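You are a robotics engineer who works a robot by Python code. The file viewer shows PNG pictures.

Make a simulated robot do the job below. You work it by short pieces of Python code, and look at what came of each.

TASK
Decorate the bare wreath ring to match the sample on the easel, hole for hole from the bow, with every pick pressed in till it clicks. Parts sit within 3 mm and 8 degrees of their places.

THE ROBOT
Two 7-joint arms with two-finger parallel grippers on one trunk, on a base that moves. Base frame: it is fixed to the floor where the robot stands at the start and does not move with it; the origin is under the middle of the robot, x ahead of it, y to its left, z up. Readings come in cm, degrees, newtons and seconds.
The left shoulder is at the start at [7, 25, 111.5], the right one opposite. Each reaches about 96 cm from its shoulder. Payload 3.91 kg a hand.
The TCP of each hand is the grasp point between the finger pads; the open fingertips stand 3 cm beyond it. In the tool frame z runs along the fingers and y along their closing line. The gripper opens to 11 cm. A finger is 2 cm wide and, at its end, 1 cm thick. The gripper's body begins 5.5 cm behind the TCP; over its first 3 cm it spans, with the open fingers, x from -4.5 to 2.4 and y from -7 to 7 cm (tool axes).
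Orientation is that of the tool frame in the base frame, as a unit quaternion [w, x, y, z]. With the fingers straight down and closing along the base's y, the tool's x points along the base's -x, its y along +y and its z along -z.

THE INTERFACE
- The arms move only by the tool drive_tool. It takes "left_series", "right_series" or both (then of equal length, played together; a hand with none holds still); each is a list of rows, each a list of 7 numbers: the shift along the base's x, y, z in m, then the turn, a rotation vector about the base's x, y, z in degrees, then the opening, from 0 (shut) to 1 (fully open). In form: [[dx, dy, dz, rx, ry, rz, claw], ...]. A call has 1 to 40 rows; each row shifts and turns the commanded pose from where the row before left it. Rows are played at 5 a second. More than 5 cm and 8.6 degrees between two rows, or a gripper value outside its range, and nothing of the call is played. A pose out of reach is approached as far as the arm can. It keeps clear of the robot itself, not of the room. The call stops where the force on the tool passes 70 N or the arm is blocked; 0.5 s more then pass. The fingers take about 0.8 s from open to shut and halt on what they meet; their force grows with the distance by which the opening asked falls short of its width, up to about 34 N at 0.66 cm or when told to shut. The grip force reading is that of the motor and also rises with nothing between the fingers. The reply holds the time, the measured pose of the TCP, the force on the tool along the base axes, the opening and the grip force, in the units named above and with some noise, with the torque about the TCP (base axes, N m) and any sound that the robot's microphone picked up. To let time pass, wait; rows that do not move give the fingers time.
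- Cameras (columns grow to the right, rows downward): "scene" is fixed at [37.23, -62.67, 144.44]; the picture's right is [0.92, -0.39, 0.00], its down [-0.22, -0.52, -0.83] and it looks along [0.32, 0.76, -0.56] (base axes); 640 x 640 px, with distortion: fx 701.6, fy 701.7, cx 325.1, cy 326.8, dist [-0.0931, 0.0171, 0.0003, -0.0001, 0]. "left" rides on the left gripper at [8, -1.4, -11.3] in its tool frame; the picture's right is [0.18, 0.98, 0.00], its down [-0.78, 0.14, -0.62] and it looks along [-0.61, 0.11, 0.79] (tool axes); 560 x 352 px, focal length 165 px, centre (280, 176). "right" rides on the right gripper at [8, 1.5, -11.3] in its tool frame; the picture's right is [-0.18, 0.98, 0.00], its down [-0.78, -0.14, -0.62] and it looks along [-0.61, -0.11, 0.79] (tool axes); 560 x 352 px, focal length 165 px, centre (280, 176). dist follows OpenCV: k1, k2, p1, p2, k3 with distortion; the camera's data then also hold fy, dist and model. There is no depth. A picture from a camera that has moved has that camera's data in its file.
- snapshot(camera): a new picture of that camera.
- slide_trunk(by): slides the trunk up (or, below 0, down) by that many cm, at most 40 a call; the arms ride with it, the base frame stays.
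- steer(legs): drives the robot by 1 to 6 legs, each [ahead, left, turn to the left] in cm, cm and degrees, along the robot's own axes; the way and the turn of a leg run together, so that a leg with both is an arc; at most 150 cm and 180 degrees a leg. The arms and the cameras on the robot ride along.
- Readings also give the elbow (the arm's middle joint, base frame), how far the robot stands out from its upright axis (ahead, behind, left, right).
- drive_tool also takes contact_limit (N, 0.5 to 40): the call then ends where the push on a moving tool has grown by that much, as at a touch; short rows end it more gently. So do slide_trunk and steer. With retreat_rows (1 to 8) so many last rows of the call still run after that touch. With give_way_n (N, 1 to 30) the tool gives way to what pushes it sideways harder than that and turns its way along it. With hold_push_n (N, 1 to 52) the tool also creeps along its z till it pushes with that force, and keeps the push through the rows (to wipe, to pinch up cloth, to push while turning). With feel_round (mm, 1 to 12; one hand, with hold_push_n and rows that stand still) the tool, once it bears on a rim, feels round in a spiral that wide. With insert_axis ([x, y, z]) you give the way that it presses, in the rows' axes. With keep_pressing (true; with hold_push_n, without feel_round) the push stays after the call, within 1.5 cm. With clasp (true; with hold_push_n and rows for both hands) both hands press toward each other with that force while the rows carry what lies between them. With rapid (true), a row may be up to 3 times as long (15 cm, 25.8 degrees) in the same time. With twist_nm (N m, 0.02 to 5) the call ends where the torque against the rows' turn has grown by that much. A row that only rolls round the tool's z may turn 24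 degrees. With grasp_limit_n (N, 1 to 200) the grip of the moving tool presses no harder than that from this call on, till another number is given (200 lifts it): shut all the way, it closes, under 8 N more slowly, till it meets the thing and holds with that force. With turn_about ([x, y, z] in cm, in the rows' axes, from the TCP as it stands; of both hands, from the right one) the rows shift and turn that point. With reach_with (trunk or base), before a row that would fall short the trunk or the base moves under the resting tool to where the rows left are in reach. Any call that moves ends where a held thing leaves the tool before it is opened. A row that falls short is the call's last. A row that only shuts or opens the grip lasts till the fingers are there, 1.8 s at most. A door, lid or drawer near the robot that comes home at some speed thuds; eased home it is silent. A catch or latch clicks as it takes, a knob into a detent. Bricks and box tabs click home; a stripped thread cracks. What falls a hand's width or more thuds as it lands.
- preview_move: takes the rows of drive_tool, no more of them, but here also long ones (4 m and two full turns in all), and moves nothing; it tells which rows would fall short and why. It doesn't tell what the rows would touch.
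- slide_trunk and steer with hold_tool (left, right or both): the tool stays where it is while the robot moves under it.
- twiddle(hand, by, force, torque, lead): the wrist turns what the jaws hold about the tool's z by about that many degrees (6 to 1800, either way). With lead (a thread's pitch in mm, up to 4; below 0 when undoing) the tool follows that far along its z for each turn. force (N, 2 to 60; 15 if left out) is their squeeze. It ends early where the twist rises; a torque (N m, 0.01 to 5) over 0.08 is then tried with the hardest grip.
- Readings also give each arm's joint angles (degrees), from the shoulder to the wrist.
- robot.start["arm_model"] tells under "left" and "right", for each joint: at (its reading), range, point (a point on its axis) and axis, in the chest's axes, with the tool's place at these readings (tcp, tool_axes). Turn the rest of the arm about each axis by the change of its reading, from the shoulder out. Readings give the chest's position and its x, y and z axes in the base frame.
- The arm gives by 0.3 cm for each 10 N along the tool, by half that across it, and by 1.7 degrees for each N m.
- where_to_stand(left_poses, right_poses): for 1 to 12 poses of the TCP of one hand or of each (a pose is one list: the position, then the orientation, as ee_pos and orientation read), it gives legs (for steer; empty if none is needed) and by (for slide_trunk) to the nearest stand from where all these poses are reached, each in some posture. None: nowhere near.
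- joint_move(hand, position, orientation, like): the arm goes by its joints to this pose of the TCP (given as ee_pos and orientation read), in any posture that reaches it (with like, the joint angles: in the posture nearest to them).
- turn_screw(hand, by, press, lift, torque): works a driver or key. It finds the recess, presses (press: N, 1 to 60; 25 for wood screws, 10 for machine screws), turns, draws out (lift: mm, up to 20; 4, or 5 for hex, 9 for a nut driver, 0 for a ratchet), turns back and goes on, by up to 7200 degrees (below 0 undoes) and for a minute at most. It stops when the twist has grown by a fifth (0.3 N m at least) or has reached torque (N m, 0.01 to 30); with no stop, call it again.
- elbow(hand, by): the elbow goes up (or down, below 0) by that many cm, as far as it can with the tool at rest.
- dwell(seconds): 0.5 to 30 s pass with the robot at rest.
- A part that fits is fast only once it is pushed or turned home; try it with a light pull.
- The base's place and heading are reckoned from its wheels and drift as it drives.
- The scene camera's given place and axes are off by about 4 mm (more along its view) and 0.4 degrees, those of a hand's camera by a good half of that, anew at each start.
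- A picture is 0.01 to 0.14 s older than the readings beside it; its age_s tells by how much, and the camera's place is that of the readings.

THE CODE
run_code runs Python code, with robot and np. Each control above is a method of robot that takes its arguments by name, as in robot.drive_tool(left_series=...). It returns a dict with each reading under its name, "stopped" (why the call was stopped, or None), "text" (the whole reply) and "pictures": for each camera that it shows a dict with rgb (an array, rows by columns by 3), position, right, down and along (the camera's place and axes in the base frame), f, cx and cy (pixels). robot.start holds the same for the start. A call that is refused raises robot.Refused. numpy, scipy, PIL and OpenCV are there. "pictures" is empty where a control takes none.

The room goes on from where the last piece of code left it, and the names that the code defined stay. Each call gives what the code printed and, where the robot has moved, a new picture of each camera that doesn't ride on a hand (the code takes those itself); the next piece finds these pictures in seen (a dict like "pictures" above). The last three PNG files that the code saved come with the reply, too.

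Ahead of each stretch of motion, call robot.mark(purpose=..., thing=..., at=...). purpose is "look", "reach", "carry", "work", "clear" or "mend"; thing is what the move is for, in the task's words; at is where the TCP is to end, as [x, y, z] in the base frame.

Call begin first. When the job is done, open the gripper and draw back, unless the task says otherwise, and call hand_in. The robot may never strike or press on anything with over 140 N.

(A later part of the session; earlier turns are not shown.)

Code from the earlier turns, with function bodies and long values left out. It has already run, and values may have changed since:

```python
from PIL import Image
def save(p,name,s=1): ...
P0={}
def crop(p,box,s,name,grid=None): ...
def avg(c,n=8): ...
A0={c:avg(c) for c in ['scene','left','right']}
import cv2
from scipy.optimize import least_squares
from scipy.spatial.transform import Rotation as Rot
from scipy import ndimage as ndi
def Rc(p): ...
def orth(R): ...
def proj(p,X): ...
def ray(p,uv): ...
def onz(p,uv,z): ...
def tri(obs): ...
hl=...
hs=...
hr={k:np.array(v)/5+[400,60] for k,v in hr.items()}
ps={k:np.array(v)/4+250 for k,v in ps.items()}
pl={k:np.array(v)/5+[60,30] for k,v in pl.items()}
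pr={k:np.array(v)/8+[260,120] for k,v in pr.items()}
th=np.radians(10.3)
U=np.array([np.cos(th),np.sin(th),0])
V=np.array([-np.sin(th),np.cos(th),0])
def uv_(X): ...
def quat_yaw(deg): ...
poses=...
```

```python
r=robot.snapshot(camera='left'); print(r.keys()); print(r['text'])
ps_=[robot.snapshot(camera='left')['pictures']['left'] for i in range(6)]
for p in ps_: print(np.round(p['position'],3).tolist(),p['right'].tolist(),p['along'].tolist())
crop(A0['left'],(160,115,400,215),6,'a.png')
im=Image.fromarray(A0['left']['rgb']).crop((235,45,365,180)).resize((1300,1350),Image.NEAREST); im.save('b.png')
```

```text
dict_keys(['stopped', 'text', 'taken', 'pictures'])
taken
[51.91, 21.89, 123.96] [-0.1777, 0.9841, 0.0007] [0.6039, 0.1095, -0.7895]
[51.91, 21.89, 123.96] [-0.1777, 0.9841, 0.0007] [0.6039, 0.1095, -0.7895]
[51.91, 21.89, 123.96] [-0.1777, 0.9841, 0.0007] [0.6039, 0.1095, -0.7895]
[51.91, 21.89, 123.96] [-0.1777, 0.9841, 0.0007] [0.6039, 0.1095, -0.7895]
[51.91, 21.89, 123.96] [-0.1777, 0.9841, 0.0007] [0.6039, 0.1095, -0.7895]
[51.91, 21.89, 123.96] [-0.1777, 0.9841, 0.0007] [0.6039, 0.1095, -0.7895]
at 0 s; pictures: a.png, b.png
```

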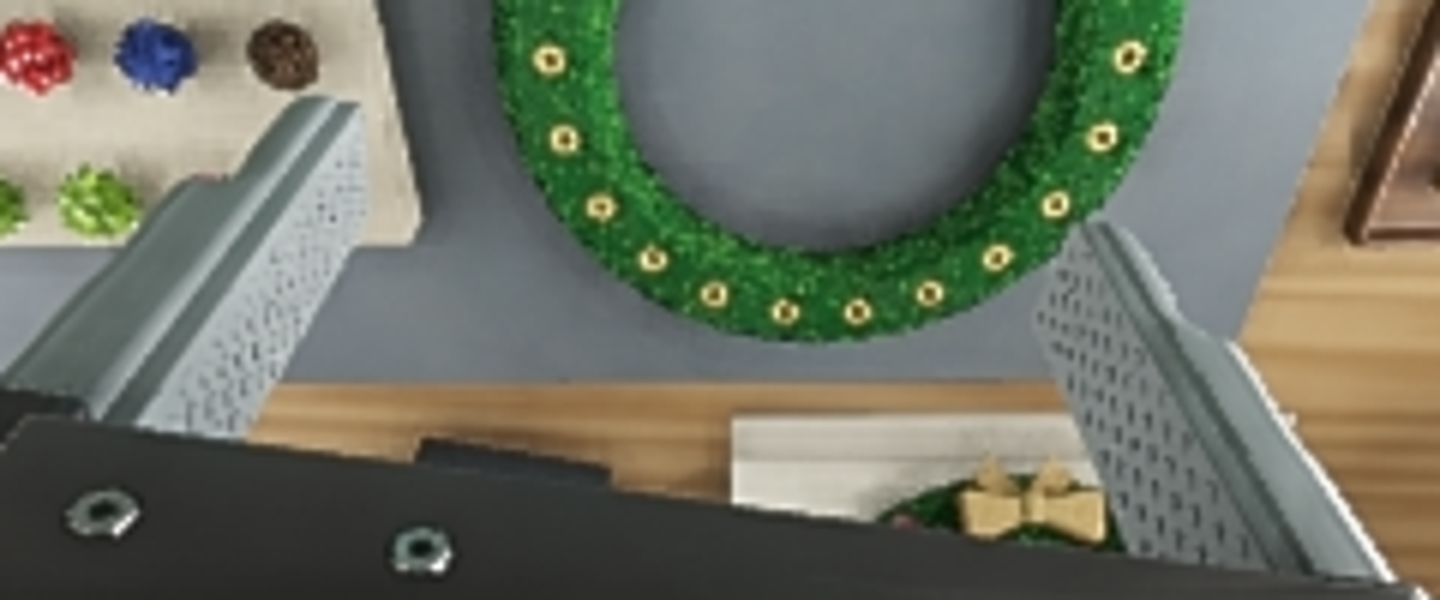

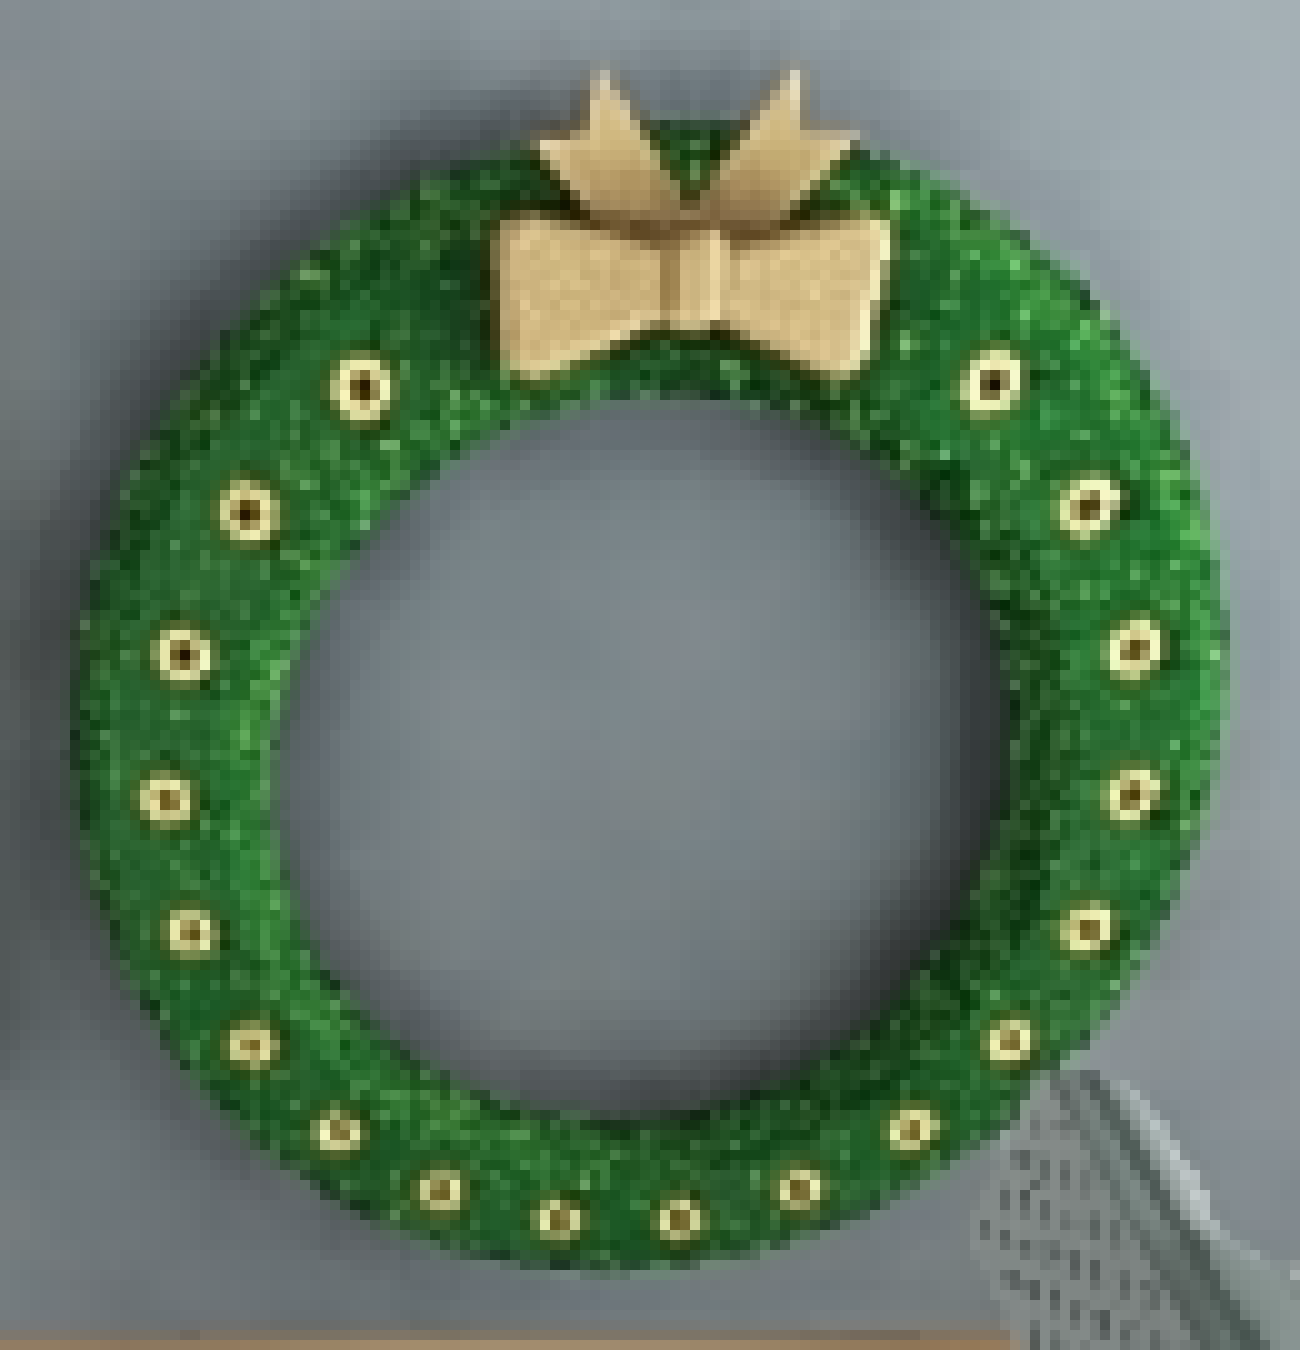

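```python
LOG=[]
def show(r,h='left'):
    print('t',r['t'],'stop',r['stopped'],'pos',r[h+'_ee_pos'],'q',r[h+'_orientation'],'F',r[h+'_contact_force'],'T',r[h+'_wrist_torque'],'w',r[h+'_grip_width'],'gf',r[h+'_gripper_force'])
    LOG.append(r['text'])
robot.mark(purpose='reach',thing='picks on the board',at=[75.6,11.0,112.7])
r=robot.steer(legs=[[15.5,-12.4,0]])
print(r['text'])
A1={c:avg(c,4) for c in ['scene','left','right']}
save(A1['left'],'a.png',2); save(A1['right'],'b.png',2)
```

```text
t: 2.2
left_ee_pos: [76.55, 10.1, 112.7]
left_orientation: [-0.001, 0.005, 1.0, 0.0]
left_contact_force: [-0.3, -0.7, -0.4]
left_wrist_torque: [0.0, 0.0, 0.01]
left_grip_width: 11.02
left_gripper_force: 0.0
left_joint angles: [96.6, 40.0, -68.5, 92.0, 96.4, -115.3, 54.4]
left_elbow: [55.19, 36.32, 115.97]
right_ee_pos: [62.04, -32.91, 106.62]
right_orientation: [-0.001, 0.006, 1.0, 0.0]
right_contact_force: [0.2, 0.2, -0.1]
right_wrist_torque: [0.05, 0.01, 0.01]
right_grip_width: 10.97
right_gripper_force: 0.0
right_joint angles: [84.5, 44.7, -58.9, 121.1, -78.8, 115.2, -102.2]
right_elbow: [51.97, -64.9, 109.56]
trunk travel left (down, up): [-55.0, 39.0]
robot x, y, heading: [15.92, -12.34, -0.8]
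stands out: [65.7, 29.0, 57.7, 60.1]
chest position: [16.56, -12.56, 111.55]
chest axes: [[0.9999, -0.011, -0.0037], [0.011, 0.9999, -0.0001], [0.0037, 0.0001, 1.0]]
at 2 s; pictures: scene, a.png, b.png
```

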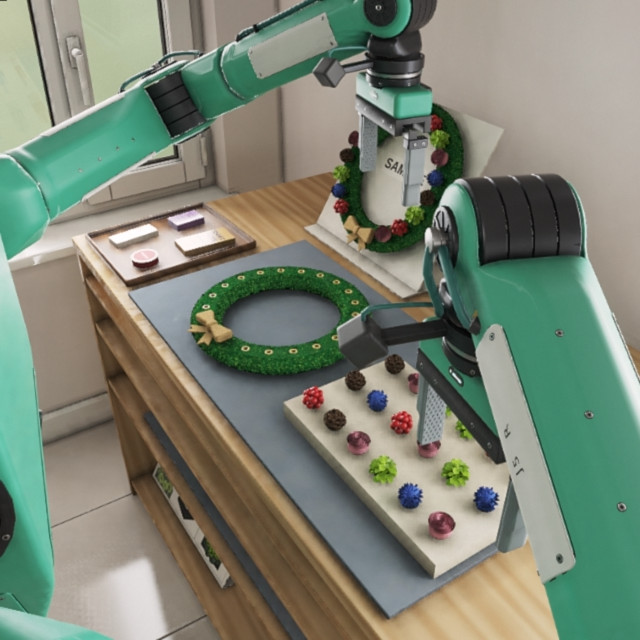

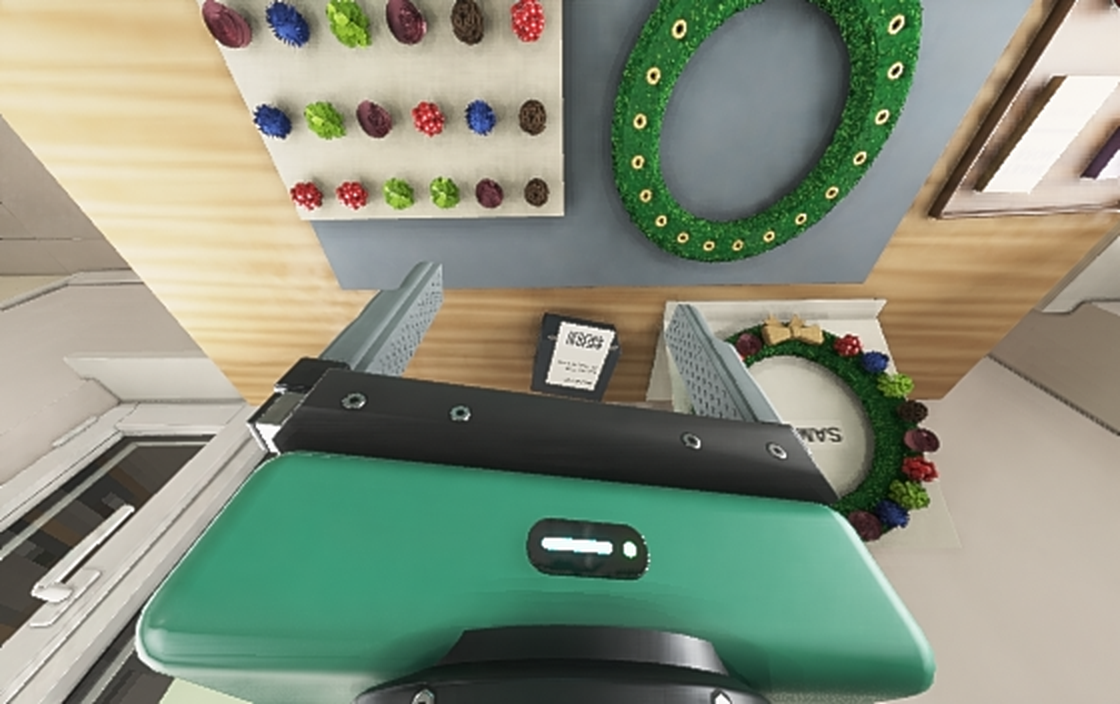

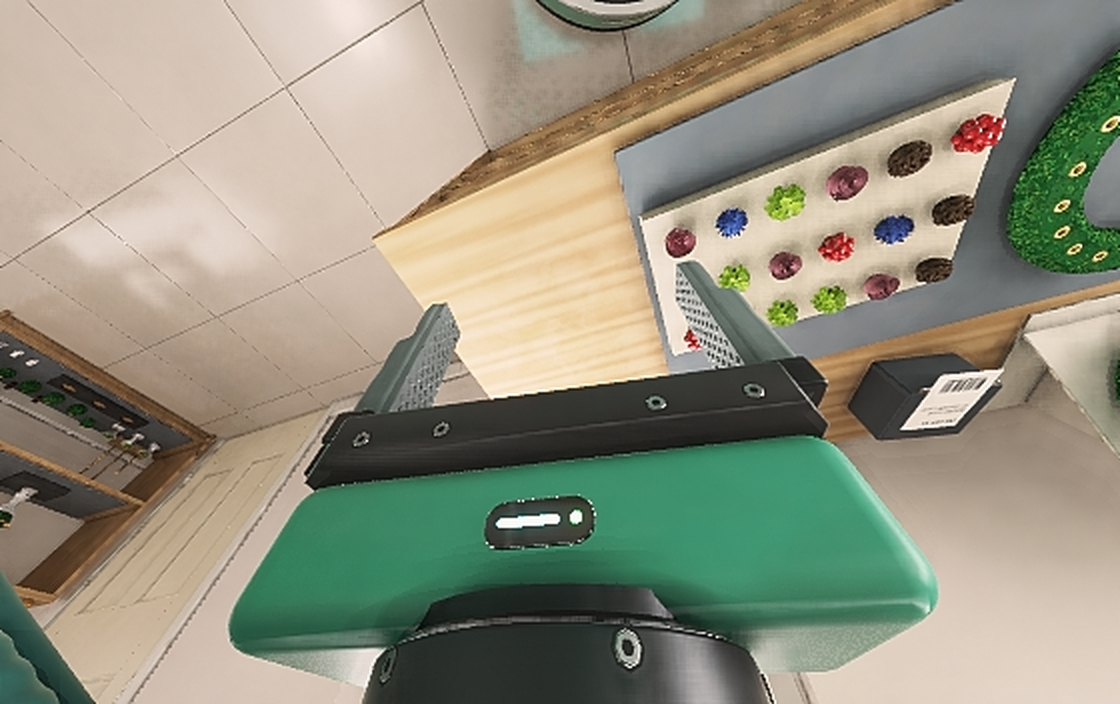

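```python
RD=Rot.from_quat([0,1,0,0])
def Ryaw(d): return Rot.from_euler('z',d,degrees=True)*RD
def q2R(q): return Rot.from_quat([q[1],q[2],q[3],q[0]])
def yaw_of(R): 
    m=R.as_matrix(); return np.degrees(np.arctan2(-m[0,1],m[1,1]))
def smooth_path(pts,rad=3.0,n=400):
    pts=[np.array(p,float) for p in pts]; out=[pts[0]]
    for i in range(1,len(pts)-1):
        a,b,c=pts[i-1],pts[i],pts[i+1]
        r_=rad[i-1] if hasattr(rad,'__len__') else rad
        la=np.linalg.norm(b-a); lc=np.linalg.norm(c-b)
        ra=min(r_,la*(1.0 if i==1 else .5)); rc=min(r_,lc*(1.0 if i==len(pts)-2 else .5))
        p0=b+(a-b)/max(la,1e-9)*ra; p2=b+(c-b)/max(lc,1e-9)*rc
        for t in np.linspace(0,1,20): out.append((1-t)**2*p0+2*t*(1-t)*b+t*t*p2)
    out.append(pts[-1]); out=np.array(out)
    s=np.r_[0,np.cumsum(np.linalg.norm(np.diff(out,axis=0),axis=1))]
    return out,s
def ease(t,a=0.3):
    t=np.asarray(t,float); v=1/(1-a)
    return np.where(t<a,v*t*t/(2*a),np.where(t>1-a,1-v*(1-t)**2/(2*a),v*(t-a/2)))
def mkrows(pts,R0,R1,g0,g1,n=None,vmax=4.4,rad=3.0,rspan=(0,1),gspan=(0,1),dyaw=None,nmin=3):
    path,s=smooth_path(pts,rad); L=s[-1]
    rv=(R1*R0.inv()).as_rotvec(degrees=True)
    if dyaw is not None and abs(dyaw)>170:
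        rv=np.array([0,0,dyaw])
    for N in ([n] if n else range(nmin,41)):
        t=np.arange(N+1)/N; e=ease(t)
        P=np.array([np.interp(e*L,s,path[:,i]) for i in range(3)]).T
        fr=ease(np.clip((t-rspan[0])/(rspan[1]-rspan[0]),0,1),0.2)
        fg=np.clip((t-gspan[0])/(gspan[1]-gspan[0]),0,1)
        dP=np.diff(P,axis=0); dR=np.diff(fr)[:,None]*rv
        if np.linalg.norm(dP,axis=1).max()<=vmax and np.linalg.norm(dR,axis=1).max()<=8.4: break
    return [[*(dP[i]/100).tolist(),*dR[i].tolist(),float(g0+(g1-g0)*fg[i+1])] for i in range(N)]
pL=np.array(r['left_ee_pos']); RL=q2R(r['left_orientation']); pR=np.array(r['right_ee_pos']); RR=q2R(r['right_orientation'])
mid=np.array([68.0,7.0,101.0])
rowsL=mkrows([pL,mid],RL,Ryaw(40),1,0.42,n=11)
rowsR=mkrows([pR,[52,-44,106],[40,-54,98]],RR,RR,1,1,n=11,rad=8)
print(np.array(rowsL)*[100,100,100,1,1,1,1]); print(np.array(rowsR)*[100,100,100,1,1,1,1])
print(robot.preview_move(left_series=rowsL,right_series=rowsR)['text'])
```

```text
[[-0.17 -0.06 -0.23  0.   -0.    1.05  0.95]
 [-0.5  -0.18 -0.69  0.   -0.01  3.14  0.89]
 [-0.84 -0.3  -1.15  0.   -0.01  4.57  0.84]
 [-1.1  -0.4  -1.5   0.   -0.01  4.61  0.79]
 [-1.11 -0.4  -1.52  0.   -0.01  4.61  0.74]
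 [-1.11 -0.4  -1.52  0.   -0.01  4.61  0.68]
 [-1.11 -0.4  -1.52  0.   -0.01  4.61  0.63]
 [-1.1  -0.4  -1.5   0.   -0.01  4.61  0.58]
 [-0.84 -0.3  -1.15  0.   -0.01  4.57  0.53]
 [-0.5  -0.18 -0.69  0.   -0.01  3.14  0.47]
 [-0.17 -0.06 -0.23  0.   -0.    1.05  0.42]]
[[-0.43 -0.47 -0.03  0.    0.    0.    1.  ]
 [-1.28 -1.41 -0.08  0.    0.    0.    1.  ]
 [-2.13 -2.35 -0.13  0.    0.    0.    1.  ]
 [-2.79 -3.03 -0.28  0.    0.    0.    1.  ]
 [-2.89 -2.94 -0.74  0.    0.    0.    1.  ]
 [-2.91 -2.75 -1.21  0.    0.    0.    1.  ]
 [-2.89 -2.53 -1.67  0.    0.    0.    1.  ]
 [-2.83 -2.36 -1.88  0.    0.    0.    1.  ]
 [-2.17 -1.81 -1.45  0.    0.    0.    1.  ]
 [-1.3  -1.08 -0.87  0.    0.    0.    1.  ]
 [-0.43 -0.36 -0.29  0.    0.    0.    1.  ]]
right hand would fall short: row 8, 9, 10 (row 8: joint 4 at its end (1 is at the shoulder); short by 3.8 cm and 0.0 degrees; the last pose is in reach with the trunk moved by -10.0 cm; with reach_with the robot looks for a place from which the rows are in reach)
at 2 s; pictures: scene
```

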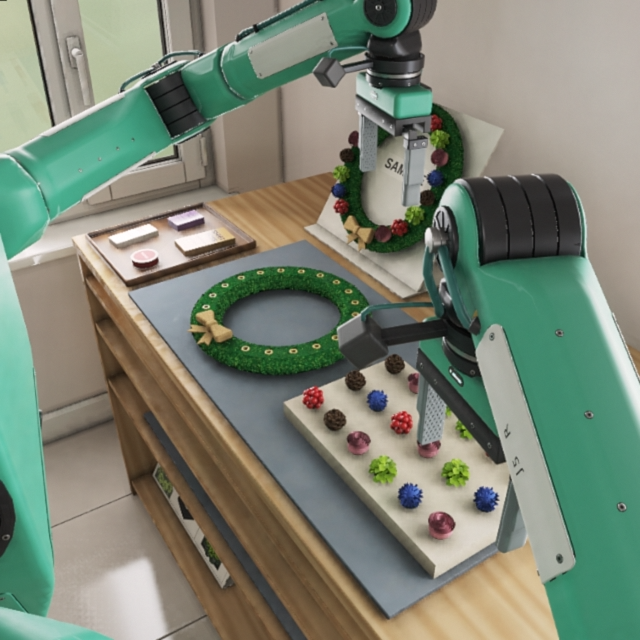

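```python
rowsL=mkrows([pL,mid],RL,Ryaw(40),1,0.42,n=10)
rowsR=mkrows([pR,[49,-60,99]],RR,RR,1,1,n=10,rad=8)
pv=robot.preview_move(left_series=rowsL,right_series=rowsR)['text']; print(pv)
if 'short' not in pv or 'no row' in pv.lower():
    robot.mark(purpose='reach',thing='red berry pick',at=[63.5,5.2,85.2])
    r=robot.drive_tool(left_series=rowsL,right_series=rowsR); print(r['text']); print(r['pictures'].keys())
    A2={c:avg(c,4) for c in ['scene','left']}
    save(A2['left'],'a.png',2.5)
```

```text
every row is in reach
t: 5.2
left_ee_pos: [67.83, 7.14, 101.04]
left_orientation: [-0.001, -0.34, 0.94, 0.003]
left_contact_force: [0.3, 0.9, 0.6]
left_wrist_torque: [-0.01, 0.0, 0.02]
left_grip_width: 4.6
left_gripper_force: 0.1
left_joint angles: [97.3, 47.7, -85.0, 114.2, 98.7, -97.6, 107.5]
left_elbow: [52.31, 40.33, 115.23]
right_ee_pos: [48.79, -59.89, 98.8]
right_orientation: [-0.001, 0.006, 1.0, 0.0]
right_contact_force: [-0.1, 0.0, 0.9]
right_wrist_torque: [0.01, 0.0, 0.0]
right_grip_width: 10.97
right_gripper_force: 0.1
right_joint angles: [86.3, 101.7, -74.3, 132.8, -81.3, 98.2, -148.1]
right_elbow: [16.2, -76.96, 112.58]
left joints allow a turn about the tool's z of: [280.0, -60.0]
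right joints allow a turn about the tool's z of: [320.0, -20.0]
trunk travel left (down, up): [-55.0, 39.0]
robot x, y, heading: [15.91, -12.33, -0.8]
stands out: [56.9, 29.0, 60.3, 72.0]
chest position: [16.49, -12.52, 111.42]
chest axes: [[0.9999, -0.011, -0.0026], [0.011, 0.9999, 0.0007], [0.0025, -0.0007, 1.0]]
dict_keys([])
at 5 s; pictures: scene, a.png
```

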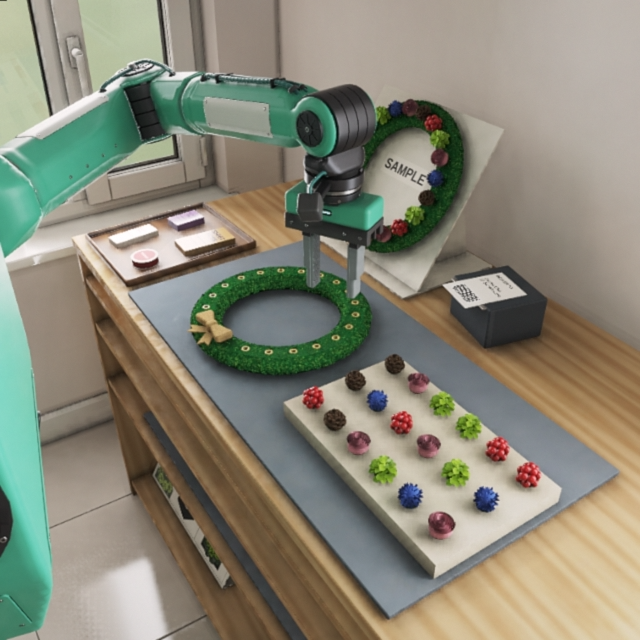

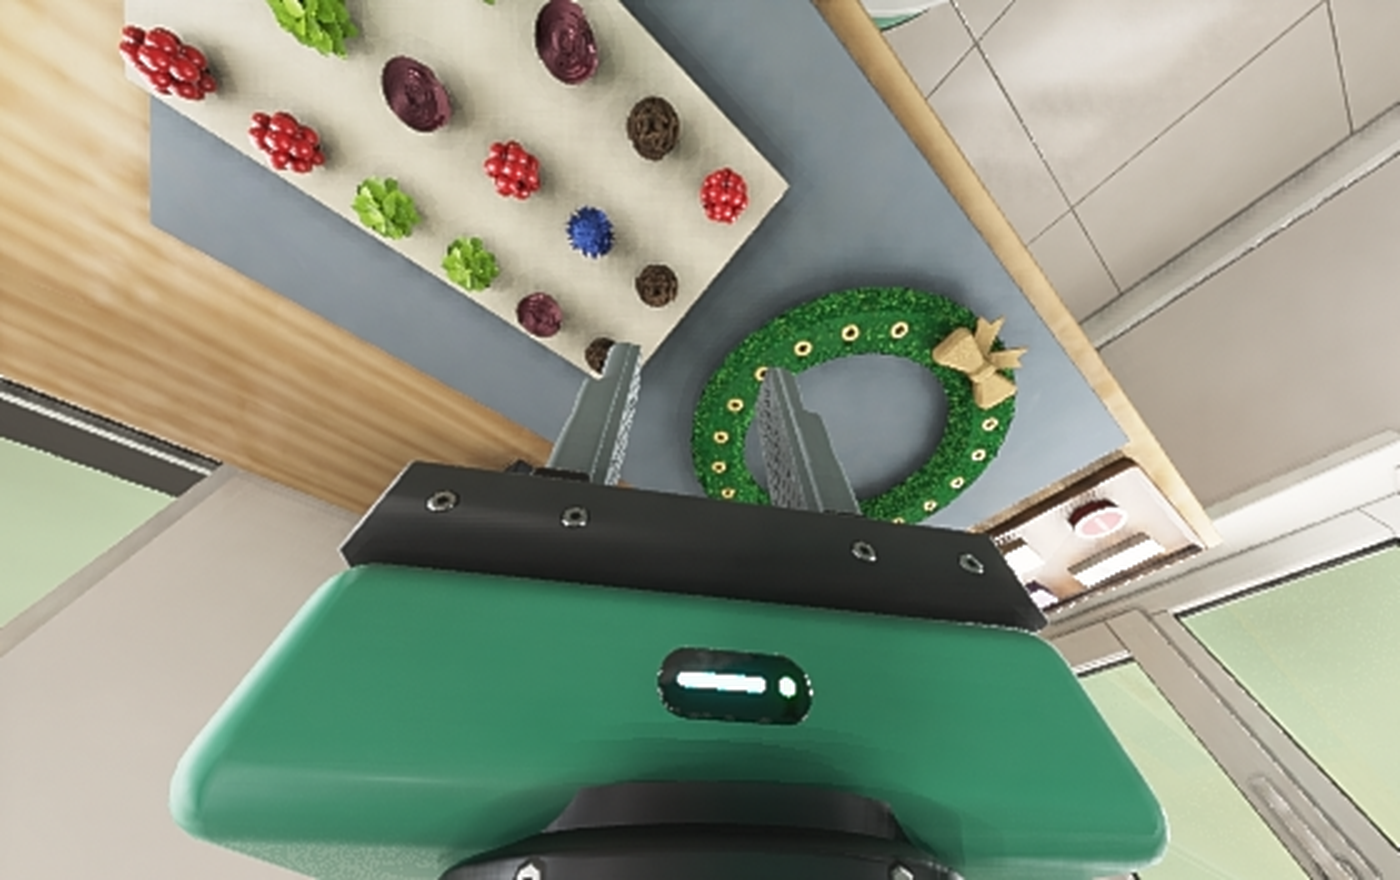

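```python
# nominal mount from the given data
def tool_from_cam(p):
    Rcam=orth(Rc(p))  # rows: cam axes in base
    Rt=Rcam.T@MC      # columns: tool axes in base
    return p['position']-Rt@MP, Rot.from_matrix(Rt)
Rt0=q2R(robot.start['left_orientation']).as_matrix()
for p,rr in [(P0['left'],robot.start),(A2['left'],r)]:
    Rt0=q2R(rr['left_orientation']).as_matrix()
    print(np.round(orth(Rc(p))@Rt0,4).tolist(), np.round(Rt0.T@(p['position']-rr['left_ee_pos']),3).tolist())
def fit_hole(p,X,ro=0.6,ri=0.27,srch=4):
    img=p['rgb'][:,:,0].astype(float); H,W=img.shape
    c=proj(p,X)[0]
    if (X-p['position'])@p['along']<3: return None
    J=np.array([proj(p,X+[.1,0,0])[0]-c,proj(p,X+[0,.1,0])[0]-c]).T/.1
    Ji=np.linalg.inv(J); rad=int(np.ceil(np.abs(J).sum(1).max()*ro*0.8+2.5))
    if not(rad+srch+2<c[0]<W-rad-srch-2 and rad+srch+2<c[1]<H-rad-srch-2): return None
    sig=0.9 if 'dist' in p else 0.45
    def templ(cc,x0,y0,n):
        ss=4; g=(np.arange(n*ss)+.5)/ss
        xx,yy=np.meshgrid(x0+g-cc[0],y0+g-cc[1])
        q=np.hypot(Ji[0,0]*xx+Ji[0,1]*yy,Ji[1,0]*xx+Ji[1,1]*yy); e=np.abs(Ji).max()/ss*0.7
        t=1/(1+np.exp(np.clip((q-ro)/e,-40,40)))/(1+np.exp(np.clip((ri-q)/e,-40,40)))
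        t=ndi.gaussian_filter(t,sig*ss)
        return t.reshape(n,ss,n,ss).mean((1,3))
    n=2*rad+1; x0=int(c[0])-rad; y0=int(c[1])-rad
    T=templ(c,x0,y0,n)
    sub=img[y0-srch:y0+n+srch,x0-srch:x0+n+srch]
    m=cv2.matchTemplate(sub.astype(np.float32),T.astype(np.float32),cv2.TM_CCOEFF_NORMED)
    iy,ix=np.unravel_index(m.argmax(),m.shape); c1=c+[ix-srch,iy-srch]; x0+=ix-srch; y0+=iy-srch
    patch=img[y0:y0+n,x0:x0+n]
    def res(v):
        T=templ(v,x0,y0,n).ravel(); A=np.c_[T,np.ones_like(T)]
        co=np.linalg.lstsq(A,patch.ravel(),rcond=None)[0]; return A@co-patch.ravel()
    s=least_squares(res,c1,diff_step=None,x_scale=1,method='lm')
    sc=np.corrcoef(templ(s.x,x0,y0,n).ravel(),patch.ravel())[0,1]
    return s.x,sc
H0=onz(A0['left'],hl,81.9)
for nm,p in [('L0',A0['left']),('L1',A1['left']),('L2',A2['left']),('S',A2['scene'])]:
    print(nm)
    for k in range(18):
        f=fit_hole(p,H0[k],srch=5)
        if f: print('  ',k,f[0],round(f[1],2),f[0]-proj(p,H0[k])[0])
```

```text
[[0.1777, 0.9841, -0.0023], [-0.7758, 0.1387, -0.6156], [-0.6055, 0.1111, 0.7881]] [8.183, -1.583, -11.261]
[[0.1781, 0.984, 0.0014], [-0.7757, 0.1413, -0.6151], [-0.6055, 0.1085, 0.7884]] [8.13, -1.539, -11.311]
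L0
   0 [334.27  83.29] 0.95 [0.07 0.09]
   1 [343.85  95.64] 0.95 [-0.15  0.04]
   2 [348.46 109.9 ] 0.95 [0.06 0.1 ]
   3 [348.19 124.46] 0.91 [0.19 0.26]
   4 [343.8  137.87] 0.93 [0.2  0.07]
   5 [336.02 149.15] 0.86 [0.02 0.15]
   6 [326.21 157.93] 0.89 [0.01 0.13]
   7 [315.01 163.89] 0.87 [0.21 0.09]
   8 [302.96 166.97] 0.87 [0.16 0.17]
   9 [290.84 167.01] 0.89 [0.04 0.21]
   10 [279.13 164.14] 0.91 [0.13 0.34]
   11 [268.83 158.3 ] 0.91 [0.03 0.3 ]
   12 [260.17 149.54] 0.97 [-0.03  0.14]
   13 [254.09 138.25] 0.96 [0.29 0.05]
   14 [251.66 124.98] 0.97 [0.06 0.18]
   15 [253.35 110.52] 0.94 [0.15 0.12]
   16 [259.81  96.28] 0.95 [0.21 0.08]
   17 [271.25  83.84] 0.95 [0.25 0.04]
L1
   2 [447.74  35.46] 0.93 [-1.44  2.74]
   3 [441.07  58.46] 0.88 [-1.27  2.7 ]
   4 [429.97  79.13] 0.87 [-1.06  2.12]
   5 [415.99  96.33] 0.85 [-1.06  2.18]
   6 [400.5  109.44] 0.87 [-1.09  2.04]
   7 [384.61 118.22] 0.91 [-0.87  1.84]
   8 [368.95 122.77] 0.95 [-0.94  1.86]
   9 [354.46 122.99] 0.94 [-0.95  1.92]
   10 [341.45 118.93] 0.95 [-0.7   2.07]
   11 [330.68 110.51] 0.96 [-0.97  2.02]
   12 [322.91  97.86] 0.96 [-0.95  2.01]
   13 [318.98  81.12] 0.96 [-0.5   2.12]
   14 [319.97  60.75] 0.96 [-0.96  2.46]
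   15 [326.72  37.92] 0.96 [-0.85  2.55]
L2
   0 [395.97 169.71] 0.9 [-2.44  0.28]
   1 [391.44 182.07] 0.78 [-2.24  0.02]
   2 [382.97 193.12] 0.7 [-2.17  0.15]
   3 [371.99 202.21] 0.76 [-2.06  0.32]
   4 [359.51 208.23] 0.85 [-1.7  -0.53]
   5 [343.73 218.68] 0.32 [-4.2   5.73]
   6 [330.32 208.75] 0.47 [-4.24 -6.01]
   7 [324.43 207.92] 0.47 [ 2.73 -6.1 ]
   8 [302.44 205.38] 0.39 [-7.77 -5.4 ]
   9 [294.22 204.76] 0.45 [-6.5 -0.3]
   10 [291.21 197.27] 0.93 [-2.41  0.51]
   11 [287.63 186.82] 0.94 [-2.66  0.19]
   12 [288.4  174.89] 0.96 [-2.68  0.2 ]
   13 [294.17 162.  ] 0.95 [-2.42  0.38]
   14 [305.1  149.55] 0.7 [-3.14  0.12]
   15 [321.2  139.37] 0.94 [-2.85  0.13]
   16 [340.2  133.19] 0.94 [-2.7   0.19]
   17 [359.8  132.07] 0.94 [-2.7   0.12]
S
   0 [203.55 315.43] 0.61 [2.04 5.79]
   1 [212.92 295.35] 0.93 [ 4.55 -2.33]
   2 [225.08 285.44] 0.8 [ 4.38 -2.22]
   3 [241.34 277.64] 0.65 [ 4.19 -2.29]
   4 [260.41 272.6 ] 0.63 [ 3.67 -2.06]
   5 [280.84 270.41] 0.61 [ 3.57 -2.21]
   6 [301.49 271.4 ] 0.71 [ 3.55 -2.13]
   7 [320.06 275.45] 0.43 [ 2.72 -2.15]
   8 [336.51 282.02] 0.78 [ 2.82 -2.48]
   9 [356.29 290.39] 0.62 [10.6  -3.44]
   10 [355.14 302.5 ] 0.78 [ 2.62 -2.84]
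   11 [355.68 314.69] 0.96 [ 2.98 -2.77]
   12 [349.06 326.7 ] 0.98 [ 2.87 -3.09]
   13 [335.79 337.79] 0.95 [ 2.63 -3.49]
   14 [316.49 346.32] 0.9 [ 3.2  -3.39]
   15 [293.39 351.16] 0.88 [ 3.31 -3.7 ]
   16 [268.8  352.02] 0.92 [ 3.43 -3.7 ]
   17 [245.62 348.58] 0.92 [ 4.  -3.5]
at 5 s; pictures: none, as the robot has not moved
```

```python
PAIRS=[(P0['left'],np.array([60.07,23.45,112.68]),[-0.001,0.0,1.0,-0.001]),(A1['left'],np.array([76.55,10.1,112.7]),[-0.001,0.005,1.0,0.0]),(A2['left'],np.array(r['left_ee_pos']),r['left_orientation'])]
a=np.radians(10.25); b=np.arcsin(0.6153)
MC=np.array([[np.sin(a),np.cos(a),0],[-np.cos(b)*np.cos(a),np.cos(b)*np.sin(a),-np.sin(b)],[-np.sin(b)*np.cos(a),np.sin(b)*np.sin(a),np.cos(b)]])
print(MC.round(4).tolist())
MP=np.array([8.0,-1.45,-11.3])
for p,t,q in PAIRS:
    T,Rr=tool_from_cam(p); print(T,t,t-T, 'tool',Rr.inv().apply(t-T),(Rr*q2R(q).inv()).as_rotvec(degrees=True))
for p,t,q in [(P0['right'],[46.06,-19.83,106.53],[-0.002,-0.001,1.0,0.001]),(A1['right'],[62.04,-32.91,106.62],[-0.001,0.006,1.0,0.0]),(robot.snapshot(camera='right')['pictures']['right'],r['right_ee_pos'],r['right_orientation'])]:
    print(q2R(q).inv().apply(p['position']-t))
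print(robot.start['pictures'].keys())
```

```text
[[0.1779, 0.984, 0.0], [-0.7757, 0.1403, -0.6153], [-0.6055, 0.1095, 0.7883]]
[ 59.89  23.34 112.64] [ 60.07  23.45 112.68] [0.18 0.11 0.04] tool [-0.18  0.11 -0.04] [ 0.13  0.   -0.02]
[ 76.5   10.07 112.71] [ 76.55  10.1  112.7 ] [ 0.05  0.03 -0.01] tool [-0.05  0.03  0.01] [ 0.09 -0.02 -0.06]
[ 67.8    6.98 101.05] [ 67.83   7.14 101.04] [ 0.03  0.16 -0.01] tool [-0.13  0.1   0.01] [-0.06 -0.05  0.01]
[  8.02   1.58 -11.36]
[  8.09   1.61 -11.24]
[  7.79   1.48 -11.19]
dict_keys(['scene', 'right', 'left'])
at 5 s; pictures: none, as the robot has not moved
```

```python
VIEWS=[('L0',A0['left']),('L1',A1['left']),('L2',A2['left'])]
def look(n=3):
    global CUR,CP,CR
    CUR=avg('left',n); CP,CR=tool_from_cam(CUR); return CUR
def go(rows,**kw):
    global r
    r=robot.drive_tool(left_series=rows,**kw); show(r)
    extra=[l for l in r['text'].split('\n') if not l.startswith(('left_','right_','t:','trunk travel','robot x','stands out','chest ','right joints','left joints'))]
    if extra: print('   ',extra)
    look(); PAIRS.append((CUR,np.array(r['left_ee_pos']),r['left_orientation']))
    print('    tcp',CP,'yaw %.2f'%yaw_of(CR),'tilt',(CR*Ryaw(yaw_of(CR)).inv()).as_rotvec(degrees=True)[:2])
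    return r
look()
print(onz(A2['left'],np.array([724,195])/2.5,83.2))
hover=np.array([63.7,5.4,91.5])
robot.mark(purpose='reach',thing='red berry pick',at=[63.7,5.4,85.2])
rows=mkrows([CP,hover],CR,Ryaw(66),0.42,0.42)
print(len(rows)); go(rows)
VIEWS.append(('L3',CUR)); save(CUR,'a.png',2.5)
```

```text
[[63.78  4.6  83.2 ]]
4
t 6.5 stop None pos [63.75, 5.44, 91.56] q [0.001, -0.546, 0.838, 0.001] F [0.0, -0.3, -0.2] T [0.01, 0.05, -0.01] w 4.6 gf 0.0
    tcp [63.7   5.4  91.77] yaw 66.27 tilt [ 0.15 -0.08]
at 6 s; pictures: scene, a.png
```

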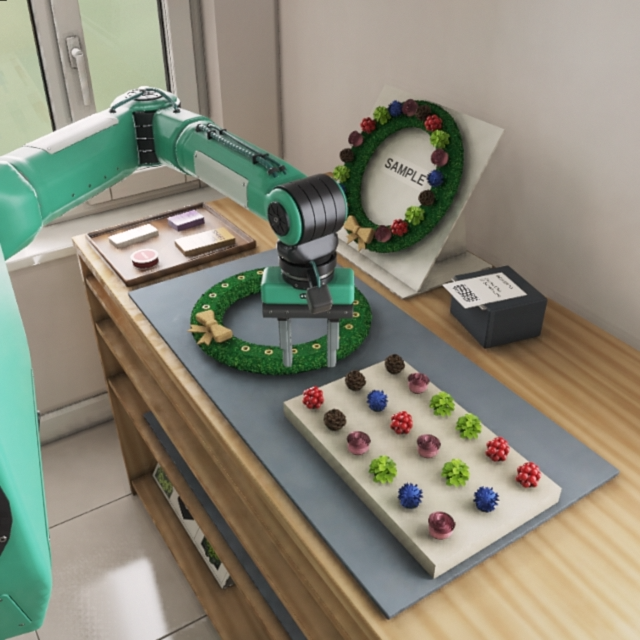

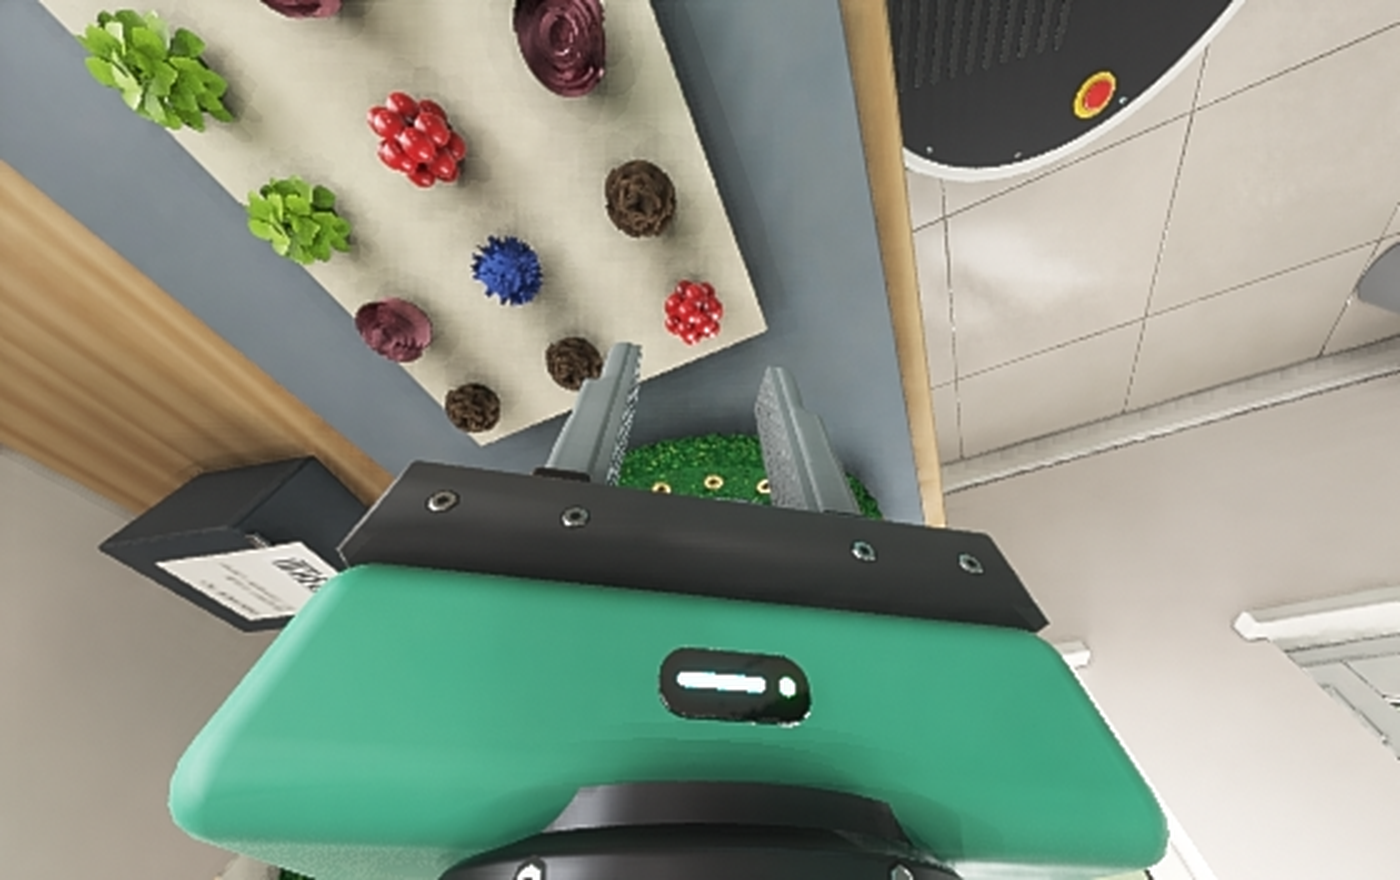

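```python
KIND={(0,0):'red',(0,1):'brown',(0,2):'pink',(0,3):'green',(0,4):'blue',(0,5):'pink',
      (1,0):'brown',(1,1):'blue',(1,2):'red',(1,3):'pink',(1,4):'green',(1,5):'blue',
      (2,0):'brown',(2,1):'pink',(2,2):'green',(2,3):'green',(2,4):'red',(2,5):'red'}
WANT=['red','blue','green','brown','pink','red','green','blue','pink','brown','red','green','pink','blue','brown','green','red','pink']
PK={k:onz(A0['scene'],ps[k],83.2)[0] for k in ps}
def mask_kind(rgb,kind):
    f=rgb.astype(float); R_,G_,B_=f[...,0],f[...,1],f[...,2]; S=R_+G_+B_+25
    if kind=='red': return (R_-G_)/S-0.12
    if kind=='blue': return (B_-R_)/S-0.10
    if kind=='green': return (G_-B_)/S-0.15
    if kind=='pink': return (R_-G_)/S-0.06
    if kind=='brown': return np.minimum((125-G_)/400,(R_-B_)/S-0.0)
def fit_head(p,X,kind,rr=2.2,dbg=None):
    if (X-p['position'])@p['along']<3: return None
    c=proj(p,X)[0]; H,W=p['rgb'].shape[:2]
    d=X-p['position']; D=np.linalg.norm(d); d/=D
    if not(8<c[0]<W-8 and 8<c[1]<H-8): return None
    # virtual camera looking straight at the head
    e1=np.cross(d,[0,0,1.]); 
    if np.linalg.norm(e1)<1e-3: e1=np.array([1.,0,0])
    e1/=np.linalg.norm(e1); e2=np.cross(d,e1)
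    g=np.linspace(-2.6,2.6,131); aa,bb=np.meshgrid(g,g)
    Q=X+aa[...,None]*e1+bb[...,None]*e2
    uv=proj(p,Q.reshape(-1,3)).reshape(131,131,2)-0.5
    im=cv2.remap(p['rgb'],uv[...,0].astype(np.float32),uv[...,1].astype(np.float32),cv2.INTER_CUBIC,borderMode=cv2.BORDER_CONSTANT,borderValue=(255,0,255))
    inside=(uv[...,0]>0)&(uv[...,0]<W-1)&(uv[...,1]>0)&(uv[...,1]<H-1)
    m=(mask_kind(im,kind)>0)&(np.hypot(aa,bb)<rr+0.3)&inside
    m=ndi.binary_fill_holes(ndi.binary_closing(m,iterations=2))
    lab,n=ndi.label(ndi.binary_opening(m,iterations=2))
    if n==0: return None
    sz=ndi.sum(m,lab,range(1,n+1)); m=lab==(1+np.argmax(sz))
    cut=(ndi.binary_dilation(m,iterations=2)&~inside).any()
    hull=cv2.convexHull(np.argwhere(m)[:,::-1].astype(np.int32)); hm=np.zeros(m.shape,np.uint8); cv2.fillConvexPoly(hm,hull,1); hm=hm>0
    a_=(aa[m].mean()+aa[hm].mean())/2; b_=(bb[m].mean()+bb[hm].mean())/2
    Rr=np.sqrt(hm.sum()/np.pi)*0.04
    if dbg is not None:
        o=im.copy(); o[m&~ndi.binary_erosion(m)]=(255,255,0); dbg.append(o)
    if cut: return None
    return proj(p,X+a_*e1+b_*e2)[0],Rr
def sheet(dbg,name,cols=10,s=1):
    while len(dbg)%cols: dbg.append(np.zeros_like(dbg[0]))
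    im=Image.fromarray(np.vstack([np.hstack(dbg[i:i+cols]) for i in range(0,len(dbg),cols)])); im.resize((im.width*s,im.height*s)).save(name)
PK={k:onz(A0['left'],pl[k],83.2)[0] for k in pl}
PK[(2,1)]=PK[(2,2)]+5.27*V; PK[(2,0)]=PK[(2,2)]+10.54*V
dbg=[]; OBSP=[]
for nm,p in VIEWS+[('S',A2['scene'])]:
    for k in sorted(PK):
        X=PK[k]+({'L0':np.zeros(3),'S':np.array([.2,-.1,.3])}.get(nm,np.array([.3,-.5,0])))
        n0=len(dbg); f=fit_head(p,X,KIND[k],dbg=dbg)
        if len(dbg)>n0: cv2.putText(dbg[-1],'%s %d%d %s'%(nm,*k,'%.2f'%f[1] if f else '-'),(2,12),0,0.45,(255,255,255),1)
        if f: OBSP.append((nm,k,f[0],f[1]))
sheet(dbg,'a.png',11)
```

```text
at 6 s; pictures: a.png
```

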